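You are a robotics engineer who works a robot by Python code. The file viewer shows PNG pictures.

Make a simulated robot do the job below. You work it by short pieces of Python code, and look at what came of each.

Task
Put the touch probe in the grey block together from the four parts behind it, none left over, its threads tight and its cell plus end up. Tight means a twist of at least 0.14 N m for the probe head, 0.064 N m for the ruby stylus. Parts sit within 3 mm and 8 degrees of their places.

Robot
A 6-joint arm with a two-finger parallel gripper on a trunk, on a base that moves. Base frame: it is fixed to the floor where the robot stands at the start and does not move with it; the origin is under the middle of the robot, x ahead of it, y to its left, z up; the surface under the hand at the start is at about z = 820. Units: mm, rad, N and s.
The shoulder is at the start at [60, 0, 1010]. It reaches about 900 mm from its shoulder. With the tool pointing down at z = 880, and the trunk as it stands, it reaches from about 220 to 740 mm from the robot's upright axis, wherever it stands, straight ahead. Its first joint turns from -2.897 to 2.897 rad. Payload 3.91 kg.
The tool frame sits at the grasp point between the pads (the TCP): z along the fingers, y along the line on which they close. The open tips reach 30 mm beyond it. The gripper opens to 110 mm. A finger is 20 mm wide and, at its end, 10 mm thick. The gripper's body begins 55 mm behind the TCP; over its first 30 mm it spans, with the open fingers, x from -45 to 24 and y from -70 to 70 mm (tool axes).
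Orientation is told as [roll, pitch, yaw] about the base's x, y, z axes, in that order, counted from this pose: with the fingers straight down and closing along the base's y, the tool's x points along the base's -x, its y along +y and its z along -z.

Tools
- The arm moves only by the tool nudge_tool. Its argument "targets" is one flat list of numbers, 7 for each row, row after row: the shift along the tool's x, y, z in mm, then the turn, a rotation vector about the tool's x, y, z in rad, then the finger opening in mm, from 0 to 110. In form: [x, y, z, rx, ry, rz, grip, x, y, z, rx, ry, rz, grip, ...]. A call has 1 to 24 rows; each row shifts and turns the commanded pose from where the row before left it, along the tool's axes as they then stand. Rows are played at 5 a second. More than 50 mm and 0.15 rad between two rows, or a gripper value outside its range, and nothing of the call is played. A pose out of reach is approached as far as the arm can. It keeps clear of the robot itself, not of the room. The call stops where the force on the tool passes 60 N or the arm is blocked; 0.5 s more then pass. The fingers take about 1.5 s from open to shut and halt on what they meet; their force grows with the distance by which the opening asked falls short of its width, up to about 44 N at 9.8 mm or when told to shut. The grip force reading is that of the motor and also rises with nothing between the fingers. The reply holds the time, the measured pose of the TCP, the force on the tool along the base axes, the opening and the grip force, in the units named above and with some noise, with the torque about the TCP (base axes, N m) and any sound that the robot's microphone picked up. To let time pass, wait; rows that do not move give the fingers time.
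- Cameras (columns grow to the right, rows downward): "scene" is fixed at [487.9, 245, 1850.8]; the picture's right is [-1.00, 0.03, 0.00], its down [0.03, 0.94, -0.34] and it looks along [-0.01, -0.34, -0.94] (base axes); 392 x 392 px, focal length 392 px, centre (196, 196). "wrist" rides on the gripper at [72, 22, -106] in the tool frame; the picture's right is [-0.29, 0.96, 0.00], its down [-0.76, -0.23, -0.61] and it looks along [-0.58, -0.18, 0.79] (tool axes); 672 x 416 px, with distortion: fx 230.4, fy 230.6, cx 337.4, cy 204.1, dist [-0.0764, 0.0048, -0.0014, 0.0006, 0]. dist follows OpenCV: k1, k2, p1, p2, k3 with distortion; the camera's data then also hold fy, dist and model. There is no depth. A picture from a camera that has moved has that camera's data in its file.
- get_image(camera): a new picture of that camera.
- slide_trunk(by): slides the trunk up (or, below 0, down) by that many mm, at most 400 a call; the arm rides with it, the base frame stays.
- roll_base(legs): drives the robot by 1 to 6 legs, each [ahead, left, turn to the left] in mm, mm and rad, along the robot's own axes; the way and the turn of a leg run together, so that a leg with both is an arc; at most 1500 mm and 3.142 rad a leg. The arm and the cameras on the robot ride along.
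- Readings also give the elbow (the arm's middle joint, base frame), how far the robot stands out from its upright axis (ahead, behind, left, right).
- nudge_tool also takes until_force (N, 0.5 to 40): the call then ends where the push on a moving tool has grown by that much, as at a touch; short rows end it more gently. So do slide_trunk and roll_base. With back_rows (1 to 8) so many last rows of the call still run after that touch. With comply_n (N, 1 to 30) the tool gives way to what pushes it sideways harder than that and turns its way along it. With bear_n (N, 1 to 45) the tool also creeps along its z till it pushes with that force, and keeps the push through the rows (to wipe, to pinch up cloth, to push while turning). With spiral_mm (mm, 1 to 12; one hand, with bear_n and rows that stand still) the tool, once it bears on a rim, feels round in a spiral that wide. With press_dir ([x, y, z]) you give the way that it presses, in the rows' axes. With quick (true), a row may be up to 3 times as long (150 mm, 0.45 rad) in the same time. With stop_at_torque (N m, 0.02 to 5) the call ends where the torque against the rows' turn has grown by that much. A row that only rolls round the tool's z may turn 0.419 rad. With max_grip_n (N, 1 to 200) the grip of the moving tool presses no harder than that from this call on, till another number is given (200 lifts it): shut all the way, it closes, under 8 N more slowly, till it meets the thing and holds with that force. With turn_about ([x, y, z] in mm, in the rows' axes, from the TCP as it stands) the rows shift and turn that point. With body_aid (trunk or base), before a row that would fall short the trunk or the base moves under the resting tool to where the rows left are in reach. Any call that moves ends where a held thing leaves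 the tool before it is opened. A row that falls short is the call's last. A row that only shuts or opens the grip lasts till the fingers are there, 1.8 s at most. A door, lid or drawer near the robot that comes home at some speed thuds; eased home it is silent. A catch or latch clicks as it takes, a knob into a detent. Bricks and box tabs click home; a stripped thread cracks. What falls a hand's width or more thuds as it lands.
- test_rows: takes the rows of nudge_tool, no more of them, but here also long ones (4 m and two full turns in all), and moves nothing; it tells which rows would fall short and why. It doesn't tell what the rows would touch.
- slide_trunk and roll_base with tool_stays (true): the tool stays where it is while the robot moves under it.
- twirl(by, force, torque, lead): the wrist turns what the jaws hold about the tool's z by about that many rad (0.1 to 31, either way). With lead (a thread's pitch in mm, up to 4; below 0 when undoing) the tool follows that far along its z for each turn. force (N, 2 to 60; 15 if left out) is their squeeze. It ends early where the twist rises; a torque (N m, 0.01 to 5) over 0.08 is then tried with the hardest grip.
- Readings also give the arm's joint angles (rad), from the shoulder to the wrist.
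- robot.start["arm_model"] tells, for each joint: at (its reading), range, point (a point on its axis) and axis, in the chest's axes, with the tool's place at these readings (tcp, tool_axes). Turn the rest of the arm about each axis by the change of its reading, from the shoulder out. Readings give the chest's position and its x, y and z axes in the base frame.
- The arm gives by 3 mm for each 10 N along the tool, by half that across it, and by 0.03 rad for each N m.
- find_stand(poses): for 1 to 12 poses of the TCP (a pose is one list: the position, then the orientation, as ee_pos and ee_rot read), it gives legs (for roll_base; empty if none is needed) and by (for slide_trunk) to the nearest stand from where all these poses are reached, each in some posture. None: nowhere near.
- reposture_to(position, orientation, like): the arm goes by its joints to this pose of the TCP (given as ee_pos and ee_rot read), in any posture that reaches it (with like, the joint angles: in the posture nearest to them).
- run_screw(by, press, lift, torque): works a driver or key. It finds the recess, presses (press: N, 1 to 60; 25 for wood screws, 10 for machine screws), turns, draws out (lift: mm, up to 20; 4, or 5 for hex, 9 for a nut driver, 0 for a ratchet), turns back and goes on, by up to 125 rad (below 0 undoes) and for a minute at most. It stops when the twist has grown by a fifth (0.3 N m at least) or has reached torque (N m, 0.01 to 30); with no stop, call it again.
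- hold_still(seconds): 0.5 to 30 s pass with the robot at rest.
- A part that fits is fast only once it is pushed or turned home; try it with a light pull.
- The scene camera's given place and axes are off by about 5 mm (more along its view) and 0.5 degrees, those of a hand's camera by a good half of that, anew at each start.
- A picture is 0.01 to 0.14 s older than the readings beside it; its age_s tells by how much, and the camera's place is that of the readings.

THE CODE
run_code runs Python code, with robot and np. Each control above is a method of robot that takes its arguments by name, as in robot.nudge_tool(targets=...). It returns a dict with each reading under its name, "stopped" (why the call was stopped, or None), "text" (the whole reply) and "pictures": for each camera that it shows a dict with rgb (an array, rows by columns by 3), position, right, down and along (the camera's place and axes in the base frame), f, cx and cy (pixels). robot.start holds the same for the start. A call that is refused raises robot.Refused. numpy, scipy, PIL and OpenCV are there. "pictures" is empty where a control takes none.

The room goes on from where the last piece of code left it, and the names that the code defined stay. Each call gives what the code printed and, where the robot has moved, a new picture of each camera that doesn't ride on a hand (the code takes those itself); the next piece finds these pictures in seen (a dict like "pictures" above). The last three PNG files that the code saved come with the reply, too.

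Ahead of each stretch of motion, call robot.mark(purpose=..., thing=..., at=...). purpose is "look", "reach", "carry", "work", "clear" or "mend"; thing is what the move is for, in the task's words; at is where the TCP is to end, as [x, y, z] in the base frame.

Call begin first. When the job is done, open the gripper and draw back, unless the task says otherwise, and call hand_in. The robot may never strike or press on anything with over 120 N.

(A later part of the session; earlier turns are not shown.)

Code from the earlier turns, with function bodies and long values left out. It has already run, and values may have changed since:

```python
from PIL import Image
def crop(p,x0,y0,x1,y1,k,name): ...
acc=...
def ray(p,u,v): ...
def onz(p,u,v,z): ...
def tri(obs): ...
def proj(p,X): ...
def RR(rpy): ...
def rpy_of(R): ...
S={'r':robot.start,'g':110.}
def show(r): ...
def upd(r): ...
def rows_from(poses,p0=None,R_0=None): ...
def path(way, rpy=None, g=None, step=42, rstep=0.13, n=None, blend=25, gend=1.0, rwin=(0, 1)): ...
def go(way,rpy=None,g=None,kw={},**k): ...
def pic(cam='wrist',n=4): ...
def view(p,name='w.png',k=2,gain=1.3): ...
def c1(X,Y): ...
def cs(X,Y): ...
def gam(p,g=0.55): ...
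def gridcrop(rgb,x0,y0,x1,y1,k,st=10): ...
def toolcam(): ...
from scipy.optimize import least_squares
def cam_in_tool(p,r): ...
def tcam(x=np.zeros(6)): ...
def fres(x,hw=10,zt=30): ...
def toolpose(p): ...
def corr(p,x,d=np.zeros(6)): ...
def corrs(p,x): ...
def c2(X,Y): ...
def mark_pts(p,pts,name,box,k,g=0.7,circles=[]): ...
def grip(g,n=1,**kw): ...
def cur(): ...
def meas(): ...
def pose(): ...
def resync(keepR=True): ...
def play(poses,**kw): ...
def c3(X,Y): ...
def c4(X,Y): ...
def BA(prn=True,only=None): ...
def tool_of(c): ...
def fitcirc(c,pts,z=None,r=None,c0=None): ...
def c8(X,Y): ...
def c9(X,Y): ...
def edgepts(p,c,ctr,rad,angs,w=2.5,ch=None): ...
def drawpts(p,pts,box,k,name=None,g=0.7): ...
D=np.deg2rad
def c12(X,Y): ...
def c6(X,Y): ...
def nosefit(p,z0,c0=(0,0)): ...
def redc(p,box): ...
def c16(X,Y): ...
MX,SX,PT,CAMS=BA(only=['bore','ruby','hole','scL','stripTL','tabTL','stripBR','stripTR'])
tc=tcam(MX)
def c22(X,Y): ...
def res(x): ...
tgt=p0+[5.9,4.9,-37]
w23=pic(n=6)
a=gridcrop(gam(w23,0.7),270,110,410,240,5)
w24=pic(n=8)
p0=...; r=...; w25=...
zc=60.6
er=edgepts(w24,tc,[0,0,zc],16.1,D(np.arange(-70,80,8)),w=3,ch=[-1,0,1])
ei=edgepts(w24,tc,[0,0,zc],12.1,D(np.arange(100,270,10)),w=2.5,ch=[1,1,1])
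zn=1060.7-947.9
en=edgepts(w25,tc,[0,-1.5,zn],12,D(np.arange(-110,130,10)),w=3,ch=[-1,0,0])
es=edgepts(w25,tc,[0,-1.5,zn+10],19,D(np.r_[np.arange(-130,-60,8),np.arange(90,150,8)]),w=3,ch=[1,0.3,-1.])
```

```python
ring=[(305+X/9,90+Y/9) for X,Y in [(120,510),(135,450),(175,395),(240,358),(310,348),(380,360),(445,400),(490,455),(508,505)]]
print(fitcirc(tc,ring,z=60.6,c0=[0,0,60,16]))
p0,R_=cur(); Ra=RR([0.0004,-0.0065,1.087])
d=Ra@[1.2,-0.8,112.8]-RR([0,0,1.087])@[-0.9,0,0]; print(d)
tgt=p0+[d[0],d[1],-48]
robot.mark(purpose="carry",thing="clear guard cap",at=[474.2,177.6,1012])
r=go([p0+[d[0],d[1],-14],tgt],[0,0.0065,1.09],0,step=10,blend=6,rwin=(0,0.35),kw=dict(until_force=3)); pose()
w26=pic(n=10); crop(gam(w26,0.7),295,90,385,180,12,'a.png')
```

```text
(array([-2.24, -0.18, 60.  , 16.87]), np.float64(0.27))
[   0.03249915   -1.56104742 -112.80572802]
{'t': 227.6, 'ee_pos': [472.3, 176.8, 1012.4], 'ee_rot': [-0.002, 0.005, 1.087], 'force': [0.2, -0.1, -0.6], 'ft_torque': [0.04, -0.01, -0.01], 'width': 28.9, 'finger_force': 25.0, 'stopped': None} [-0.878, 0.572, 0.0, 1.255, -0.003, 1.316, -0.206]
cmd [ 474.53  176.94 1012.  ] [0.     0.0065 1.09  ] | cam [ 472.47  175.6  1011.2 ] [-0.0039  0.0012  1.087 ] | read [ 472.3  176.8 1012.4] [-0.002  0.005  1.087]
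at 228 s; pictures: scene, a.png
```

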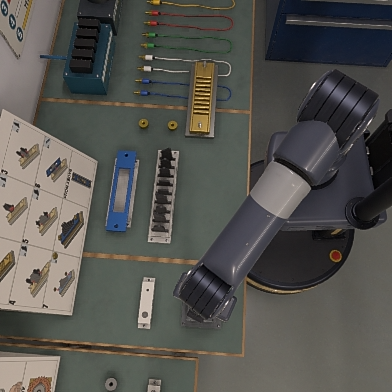

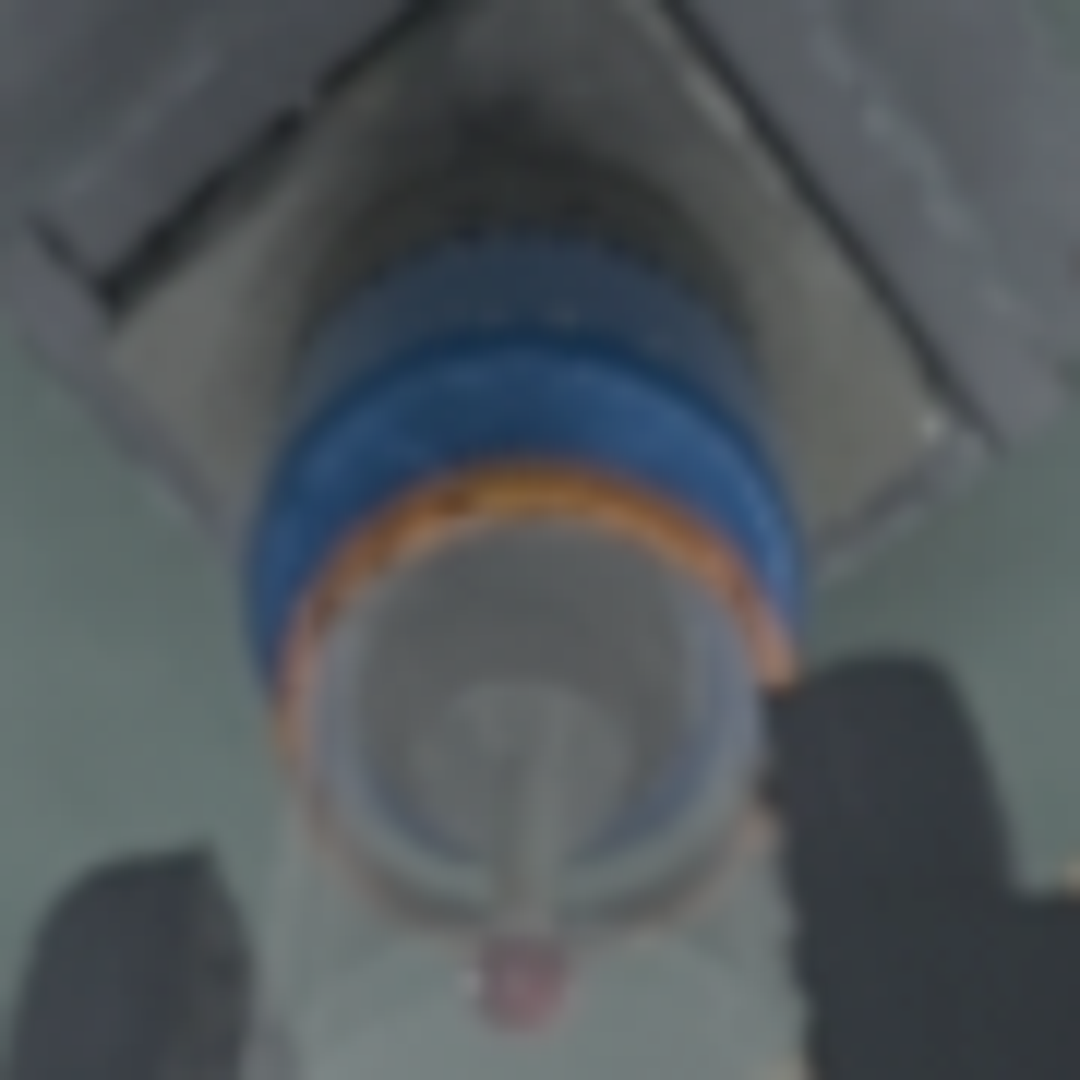

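```python
def c26(X,Y): return (295+X/12,90+Y/12)
zn=1012.0-947.9
print('ruby',onz(tc,*c26(522,985),zn-39.4))
print('shank',fitcirc(tc,[c26(*a) for a in [(412,750),(440,700),(520,677),(595,700),(632,755)]],z=zn-12.5,c0=[0,0,50,6.5]))
print('shoulder',fitcirc(tc,[c26(*a) for a in [(243,600),(258,520),(805,590),(790,510),(252,660)]],z=zn+11,r=18.9,c0=[0,0,70,19]))
print('blue foot',fitcirc(tc,[c26(*a) for a in [(320,335),(400,265),(525,228),(650,262),(735,340)]],z=zn+35.3,r=18.9,c0=[0,0,70,19]))
print('nose',fitcirc(tc,[c26(*a) for a in [(352,700),(370,770),(420,830),(620,835),(680,770),(697,690)]],z=zn,c0=[0,0,70,12]))
near=[c26(*a) for a in [(275,700),(300,600),(370,515),(450,470),(530,455),(620,472),(710,525),(775,600),(800,665)]]
far=[c26(*a) for a in [(285,780),(330,865),(410,925),(640,935),(720,885)]]
def res(x): return [np.linalg.norm(onz(tc,u,v,60.6)[:2]-x[:2])-x[2] for u,v in near]+[np.linalg.norm(onz(tc,u,v,57.6)[:2]-x[:2])-x[2] for u,v in far]
print('ring',least_squares(res,[0,0,17]).x, fitcirc(tc,near,z=60.6,c0=[0,0,60,17]))
top=[(290+X/7,90+Y/7) for X,Y in [(168,690),(185,755),(240,812),(345,842),(450,818),(510,762),(527,700),(345,532),(260,555),(440,555)]]
print('top',fitcirc(tc,top,z=2.8,c0=[0,0,3,15]))
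```

```text
ruby [-1.17234111 -0.79248488 24.7       ]
shank (array([-2.13, -1.17, 50.  ,  7.14]), np.float64(0.22))
shoulder (array([-0.16, -0.34, 70.  , 19.  ]), np.float64(0.43))
blue foot (array([-0.73, -0.25, 70.  , 19.  ]), np.float64(0.12))
nose (array([-2.8 , -1.03, 70.  , 11.37]), np.float64(0.07))
ring [-1.58868076  0.10275877 16.62417589] (array([-2.11, -0.02, 60.  , 16.99]), np.float64(0.33))
top (array([-0.44,  0.21,  3.  , 14.98]), np.float64(0.44))
at 228 s; pictures: none, as the robot has not moved
```

```python
p0,R_=cur(); d=R_@[0.6,-0.65,0]
robot.mark(purpose="work",thing="clear guard cap",at=[473.5,176.5,998])
P=[(p0+d-[0,0,z],R_,0) for z in [1.5,3,4.5,6,7.5,9,10.5,12,13.5,15,16.5,18]]
r=play(P,until_force=12); print(r['text']); pose()
w27=pic(n=10); crop(gam(w27,0.7),295,90,385,215,9,'a.png')
```

```text
{'t': 230.2, 'ee_pos': [474.0, 176.7, 998.1], 'ee_rot': [-0.001, 0.002, 1.087], 'force': [-0.8, -0.7, 9.9], 'ft_torque': [-0.03, -0.05, -0.01], 'width': 28.9, 'finger_force': 25.1, 'stopped': None} [-0.874, 0.588, 0.0, 1.278, 0.0, 1.276, -0.211]
t: 230.2
ee_pos: [474.0, 176.7, 998.1]
ee_rot: [-0.001, 0.002, 1.087]
force: [-0.8, -0.7, 9.9]
ft_torque: [-0.03, -0.05, -0.01]
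width: 28.9
finger_force: 25.1
joint angles: [-0.874, 0.588, 0.0, 1.278, 0.0, 1.276, -0.211]
elbow: [272.5, -64.1, 1332.0]
joints allow a turn about the tool's z of: [3.142, -2.793]
trunk travel left (down, up): [-450.0, 140.0]
robot x, y, heading: [99.1, -203.3, -0.002]
stands out: [435.0, 296.0, 431.0, 296.0]
chest position: [100.9, -199.3, 1009.7]
chest axes: [[1.0, 0.0001, -0.0002], [-0.0001, 1.0, -0.0009], [0.0002, 0.0009, 1.0]]
heard: snap
cmd [474.83 176.11 994.  ] [0.     0.0065 1.09  ] | cam [473.48 176.34 998.37] [ 0.0004 -0.0011  1.0872] | read [474.  176.7 998.1] [-0.001  0.002  1.087]
at 230 s; pictures: scene, a.png
```

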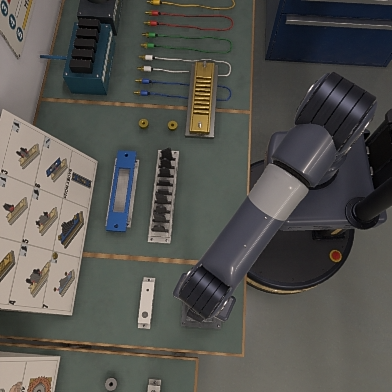

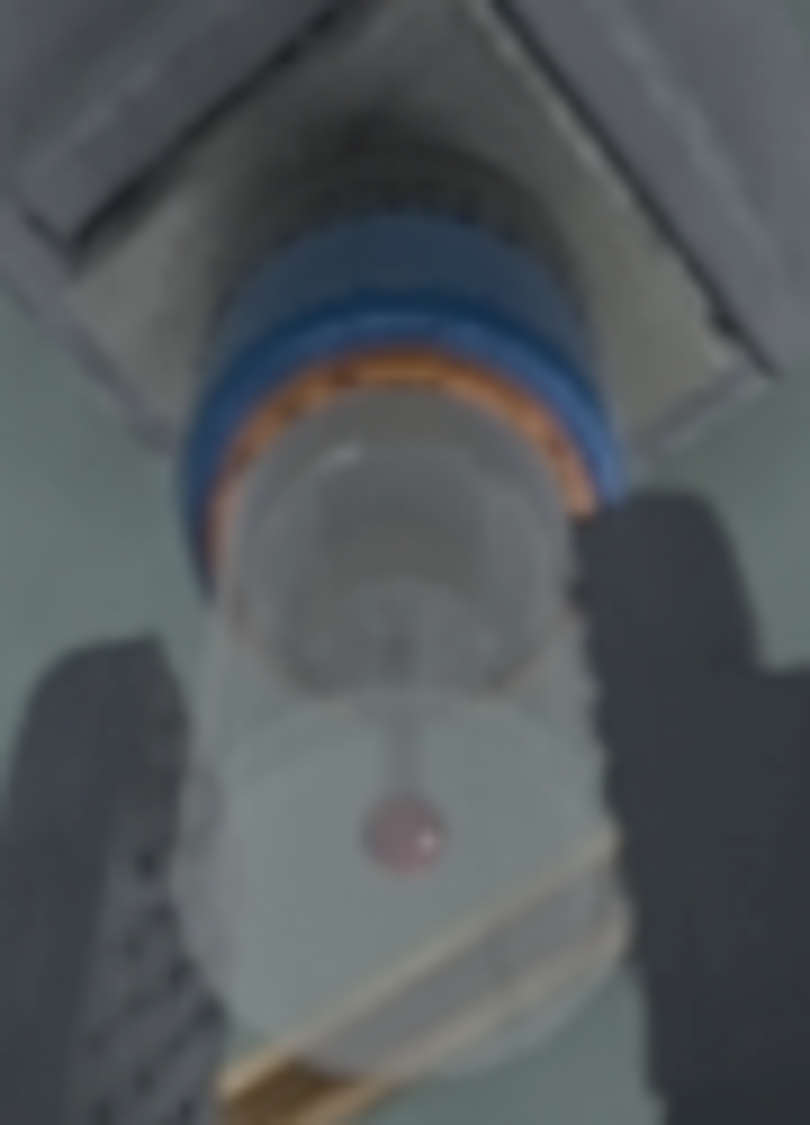

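```python
print('ruby',onz(tc,295+404/9,90+835/9,10.9))
p0,R_=cur()
robot.mark(purpose="clear",thing="clear guard cap",at=[450,105,1075])
P=[(p0+[0,0,3],R_,29),(p0+[0,0,3.5],R_,38),(p0+[0,0,4],R_,46),(p0+[0,0,10],R_,54),(p0+[0,0,26],R_,62)]
sv=S['cmd']; S['cmd']=(P[-1][0],P[-1][1]); S['g']=62
P2=path([p0+[0,0,72],[450,105,1078]],None,80,blend=25,step=30); S['cmd']=sv
r=play(P+P2,max_grip_n=25); print(r['text']); pose()
w28=pic(n=10); view(w28)
q=corr(w28,MX)
u=proj(q,[474,177.6,950])[0]; x0,y0=int(u[0]-50),int(u[1]-55)
mark_pts(q,[],'a.png',(x0,y0,x0+100,y0+110),9,circles=[([473.8,177.6,937.7],17),([473.8,177.6,995.5],15)])
s4=pic('scene',8); crop(gam(s4,0.8),110,255,240,345,8,'b.png')
```

```text
ruby [-0.85078173  0.15253381 10.9       ]
{'t': 233.4, 'ee_pos': [448.8, 104.9, 1077.9], 'ee_rot': [-0.003, 0.003, 1.087], 'force': [-0.3, -0.6, -0.1], 'ft_torque': [-0.03, 0.02, 0.0], 'width': 80.1, 'finger_force': 0.1, 'stopped': None} [-0.813, 0.333, 0.0, 1.388, -0.002, 1.421, -0.274]
t: 233.4
ee_pos: [448.8, 104.9, 1077.9]
ee_rot: [-0.003, 0.003, 1.087]
force: [-0.3, -0.6, -0.1]
ft_torque: [-0.03, 0.02, 0.0]
width: 80.1
finger_force: 0.1
joint angles: [-0.813, 0.333, 0.0, 1.388, -0.002, 1.421, -0.274]
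elbow: [224.7, -135.0, 1363.5]
joints allow a turn about the tool's z of: [3.142, -2.618]
trunk travel left (down, up): [-450.0, 140.0]
robot x, y, heading: [99.1, -203.3, -0.002]
stands out: [409.0, 296.0, 360.0, 296.0]
chest position: [101.0, -199.2, 1009.5]
chest axes: [[1.0, 0.0001, -0.0003], [-0.0001, 1.0, -0.001], [0.0003, 0.001, 1.0]]
cmd [ 450.  105. 1078.] [0.     0.0065 1.09  ] | cam [ 447.93  104.31 1077.74] [-0.0023  0.0002  1.0858] | read [ 448.8  104.9 1077.9] [-0.003  0.003  1.087]
at 233 s; pictures: scene, w.png, a.png, b.png
```

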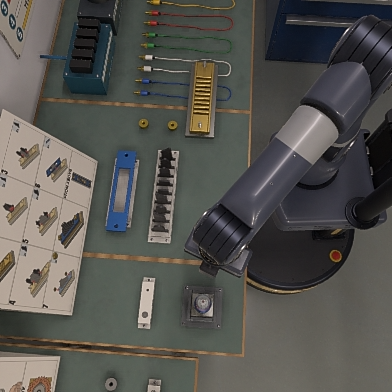

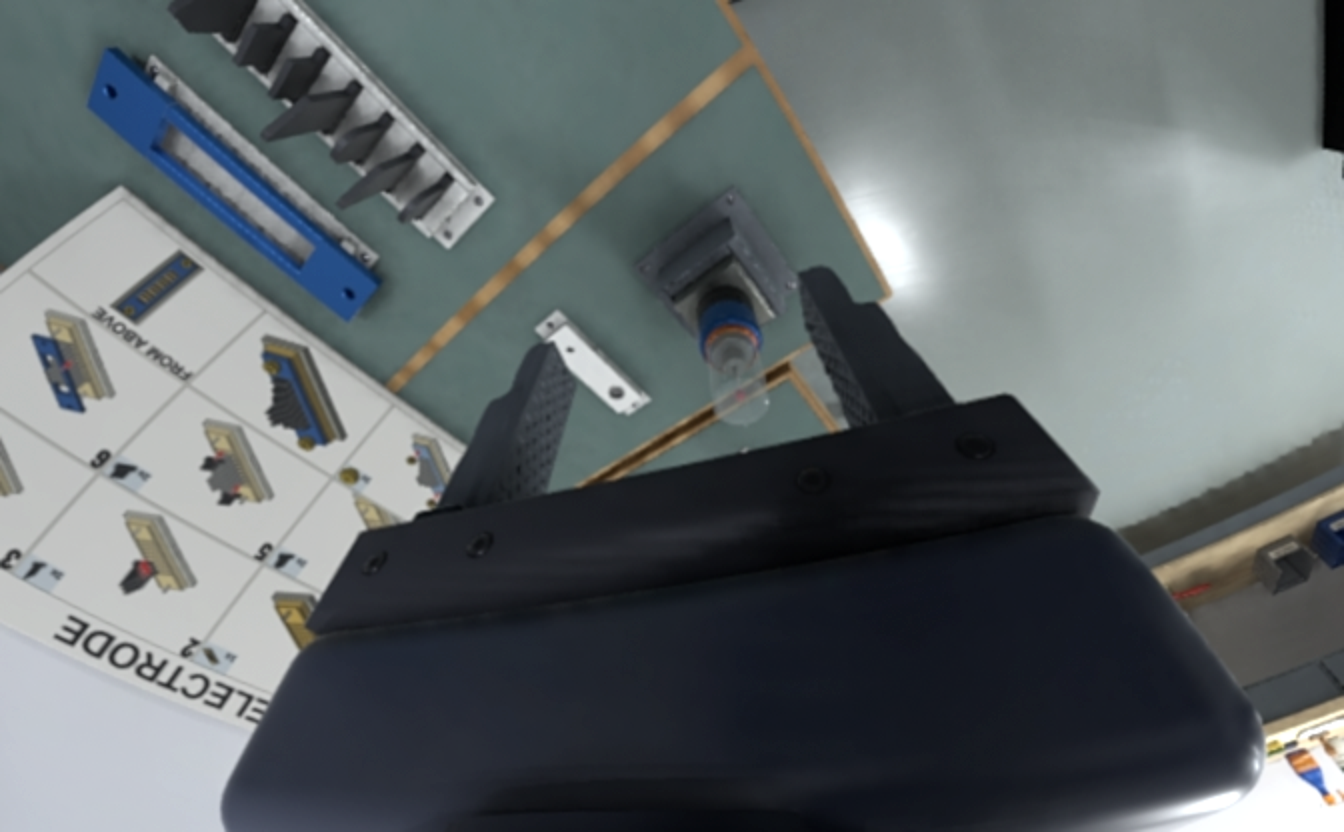

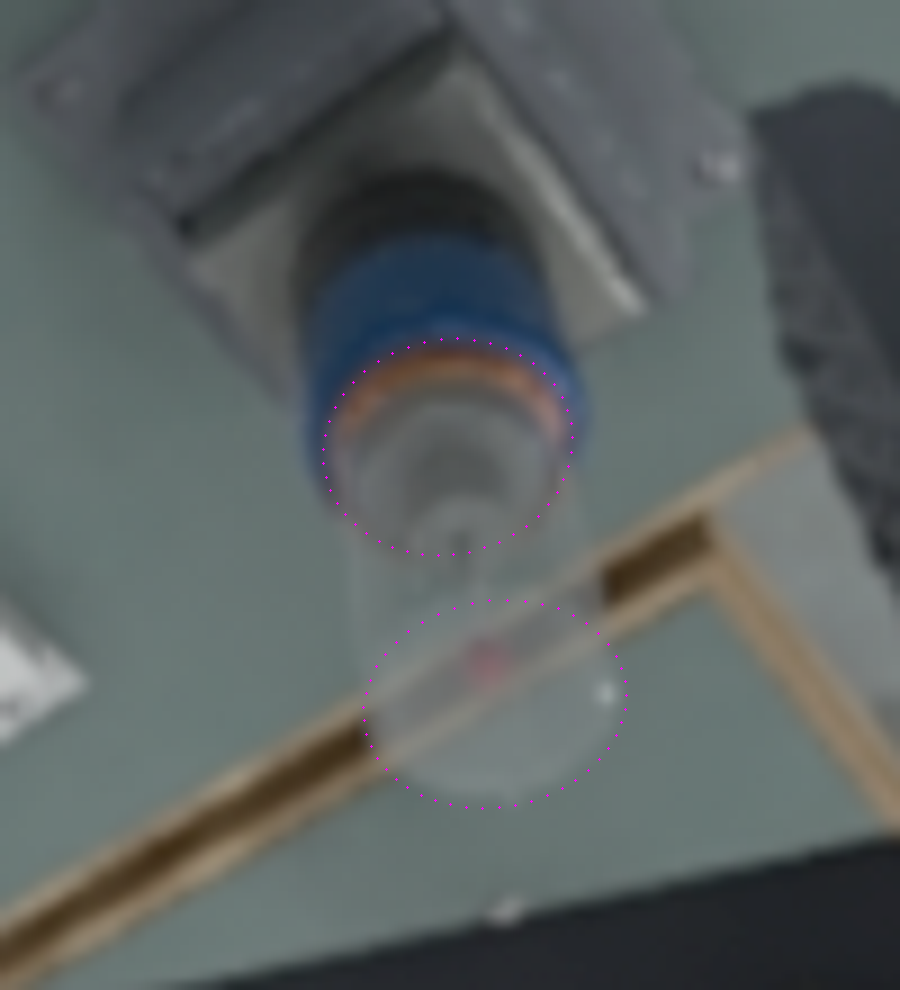

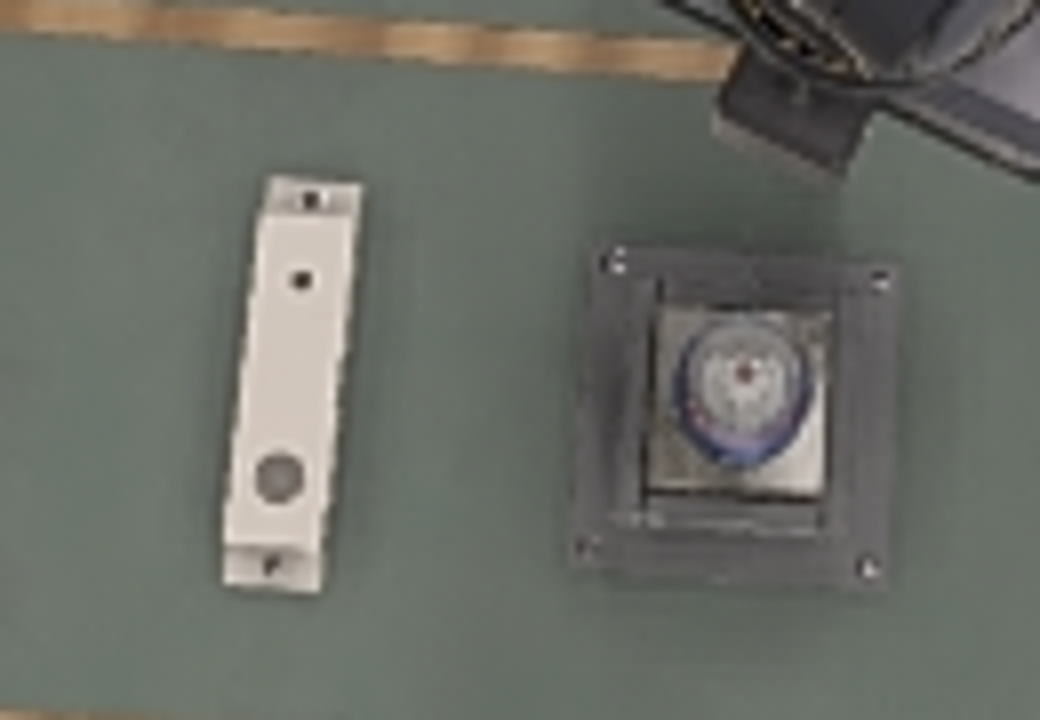

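```python
a=acc.astype(float); b=s4['rgb'].astype(float); b*=a[:,:180].mean()/b[:,:180].mean()
df=np.clip(np.abs(a-b).max(axis=2)*4,0,255).astype(np.uint8)
Image.fromarray(np.hstack([acc,s4['rgb'],np.dstack([df]*3)])).resize((1764,588)).save('a.png')
```

```text
at 233 s; pictures: a.png
```

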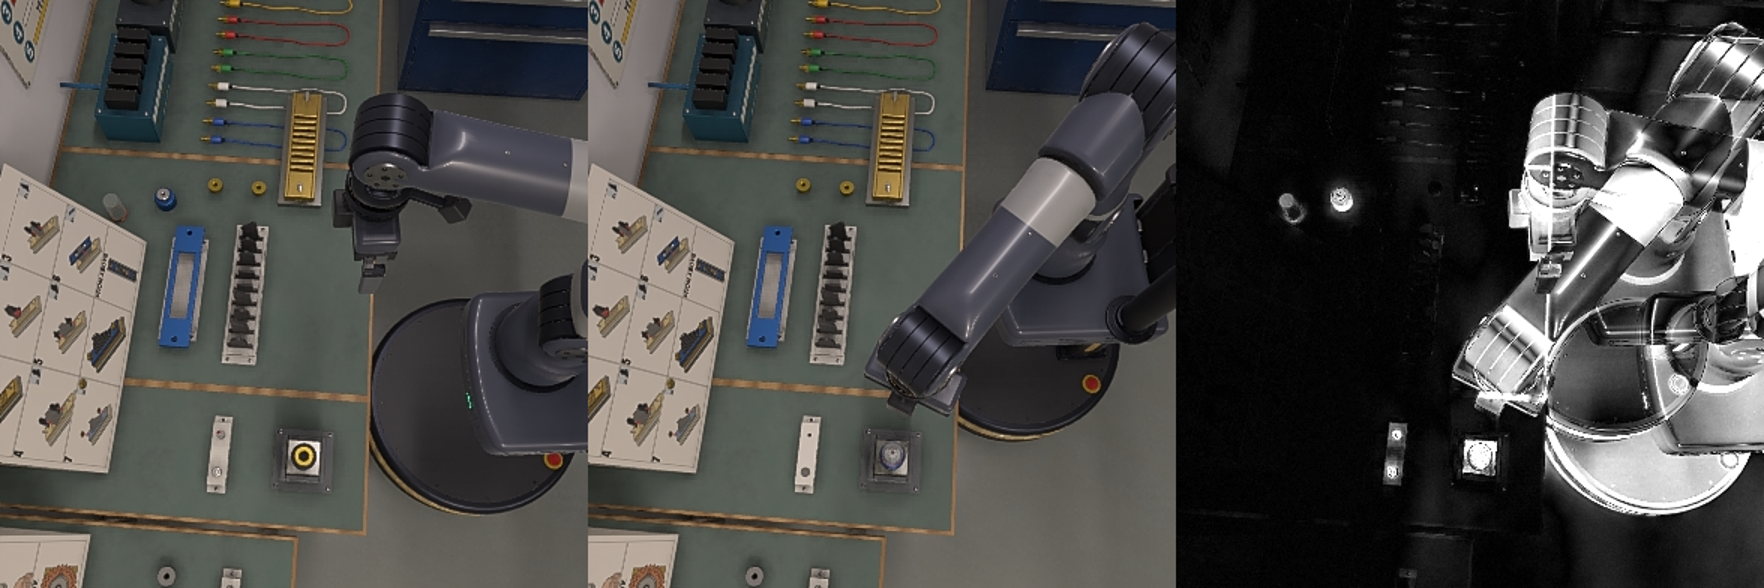

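Request:
hand_in()

```text
Handed in.
```

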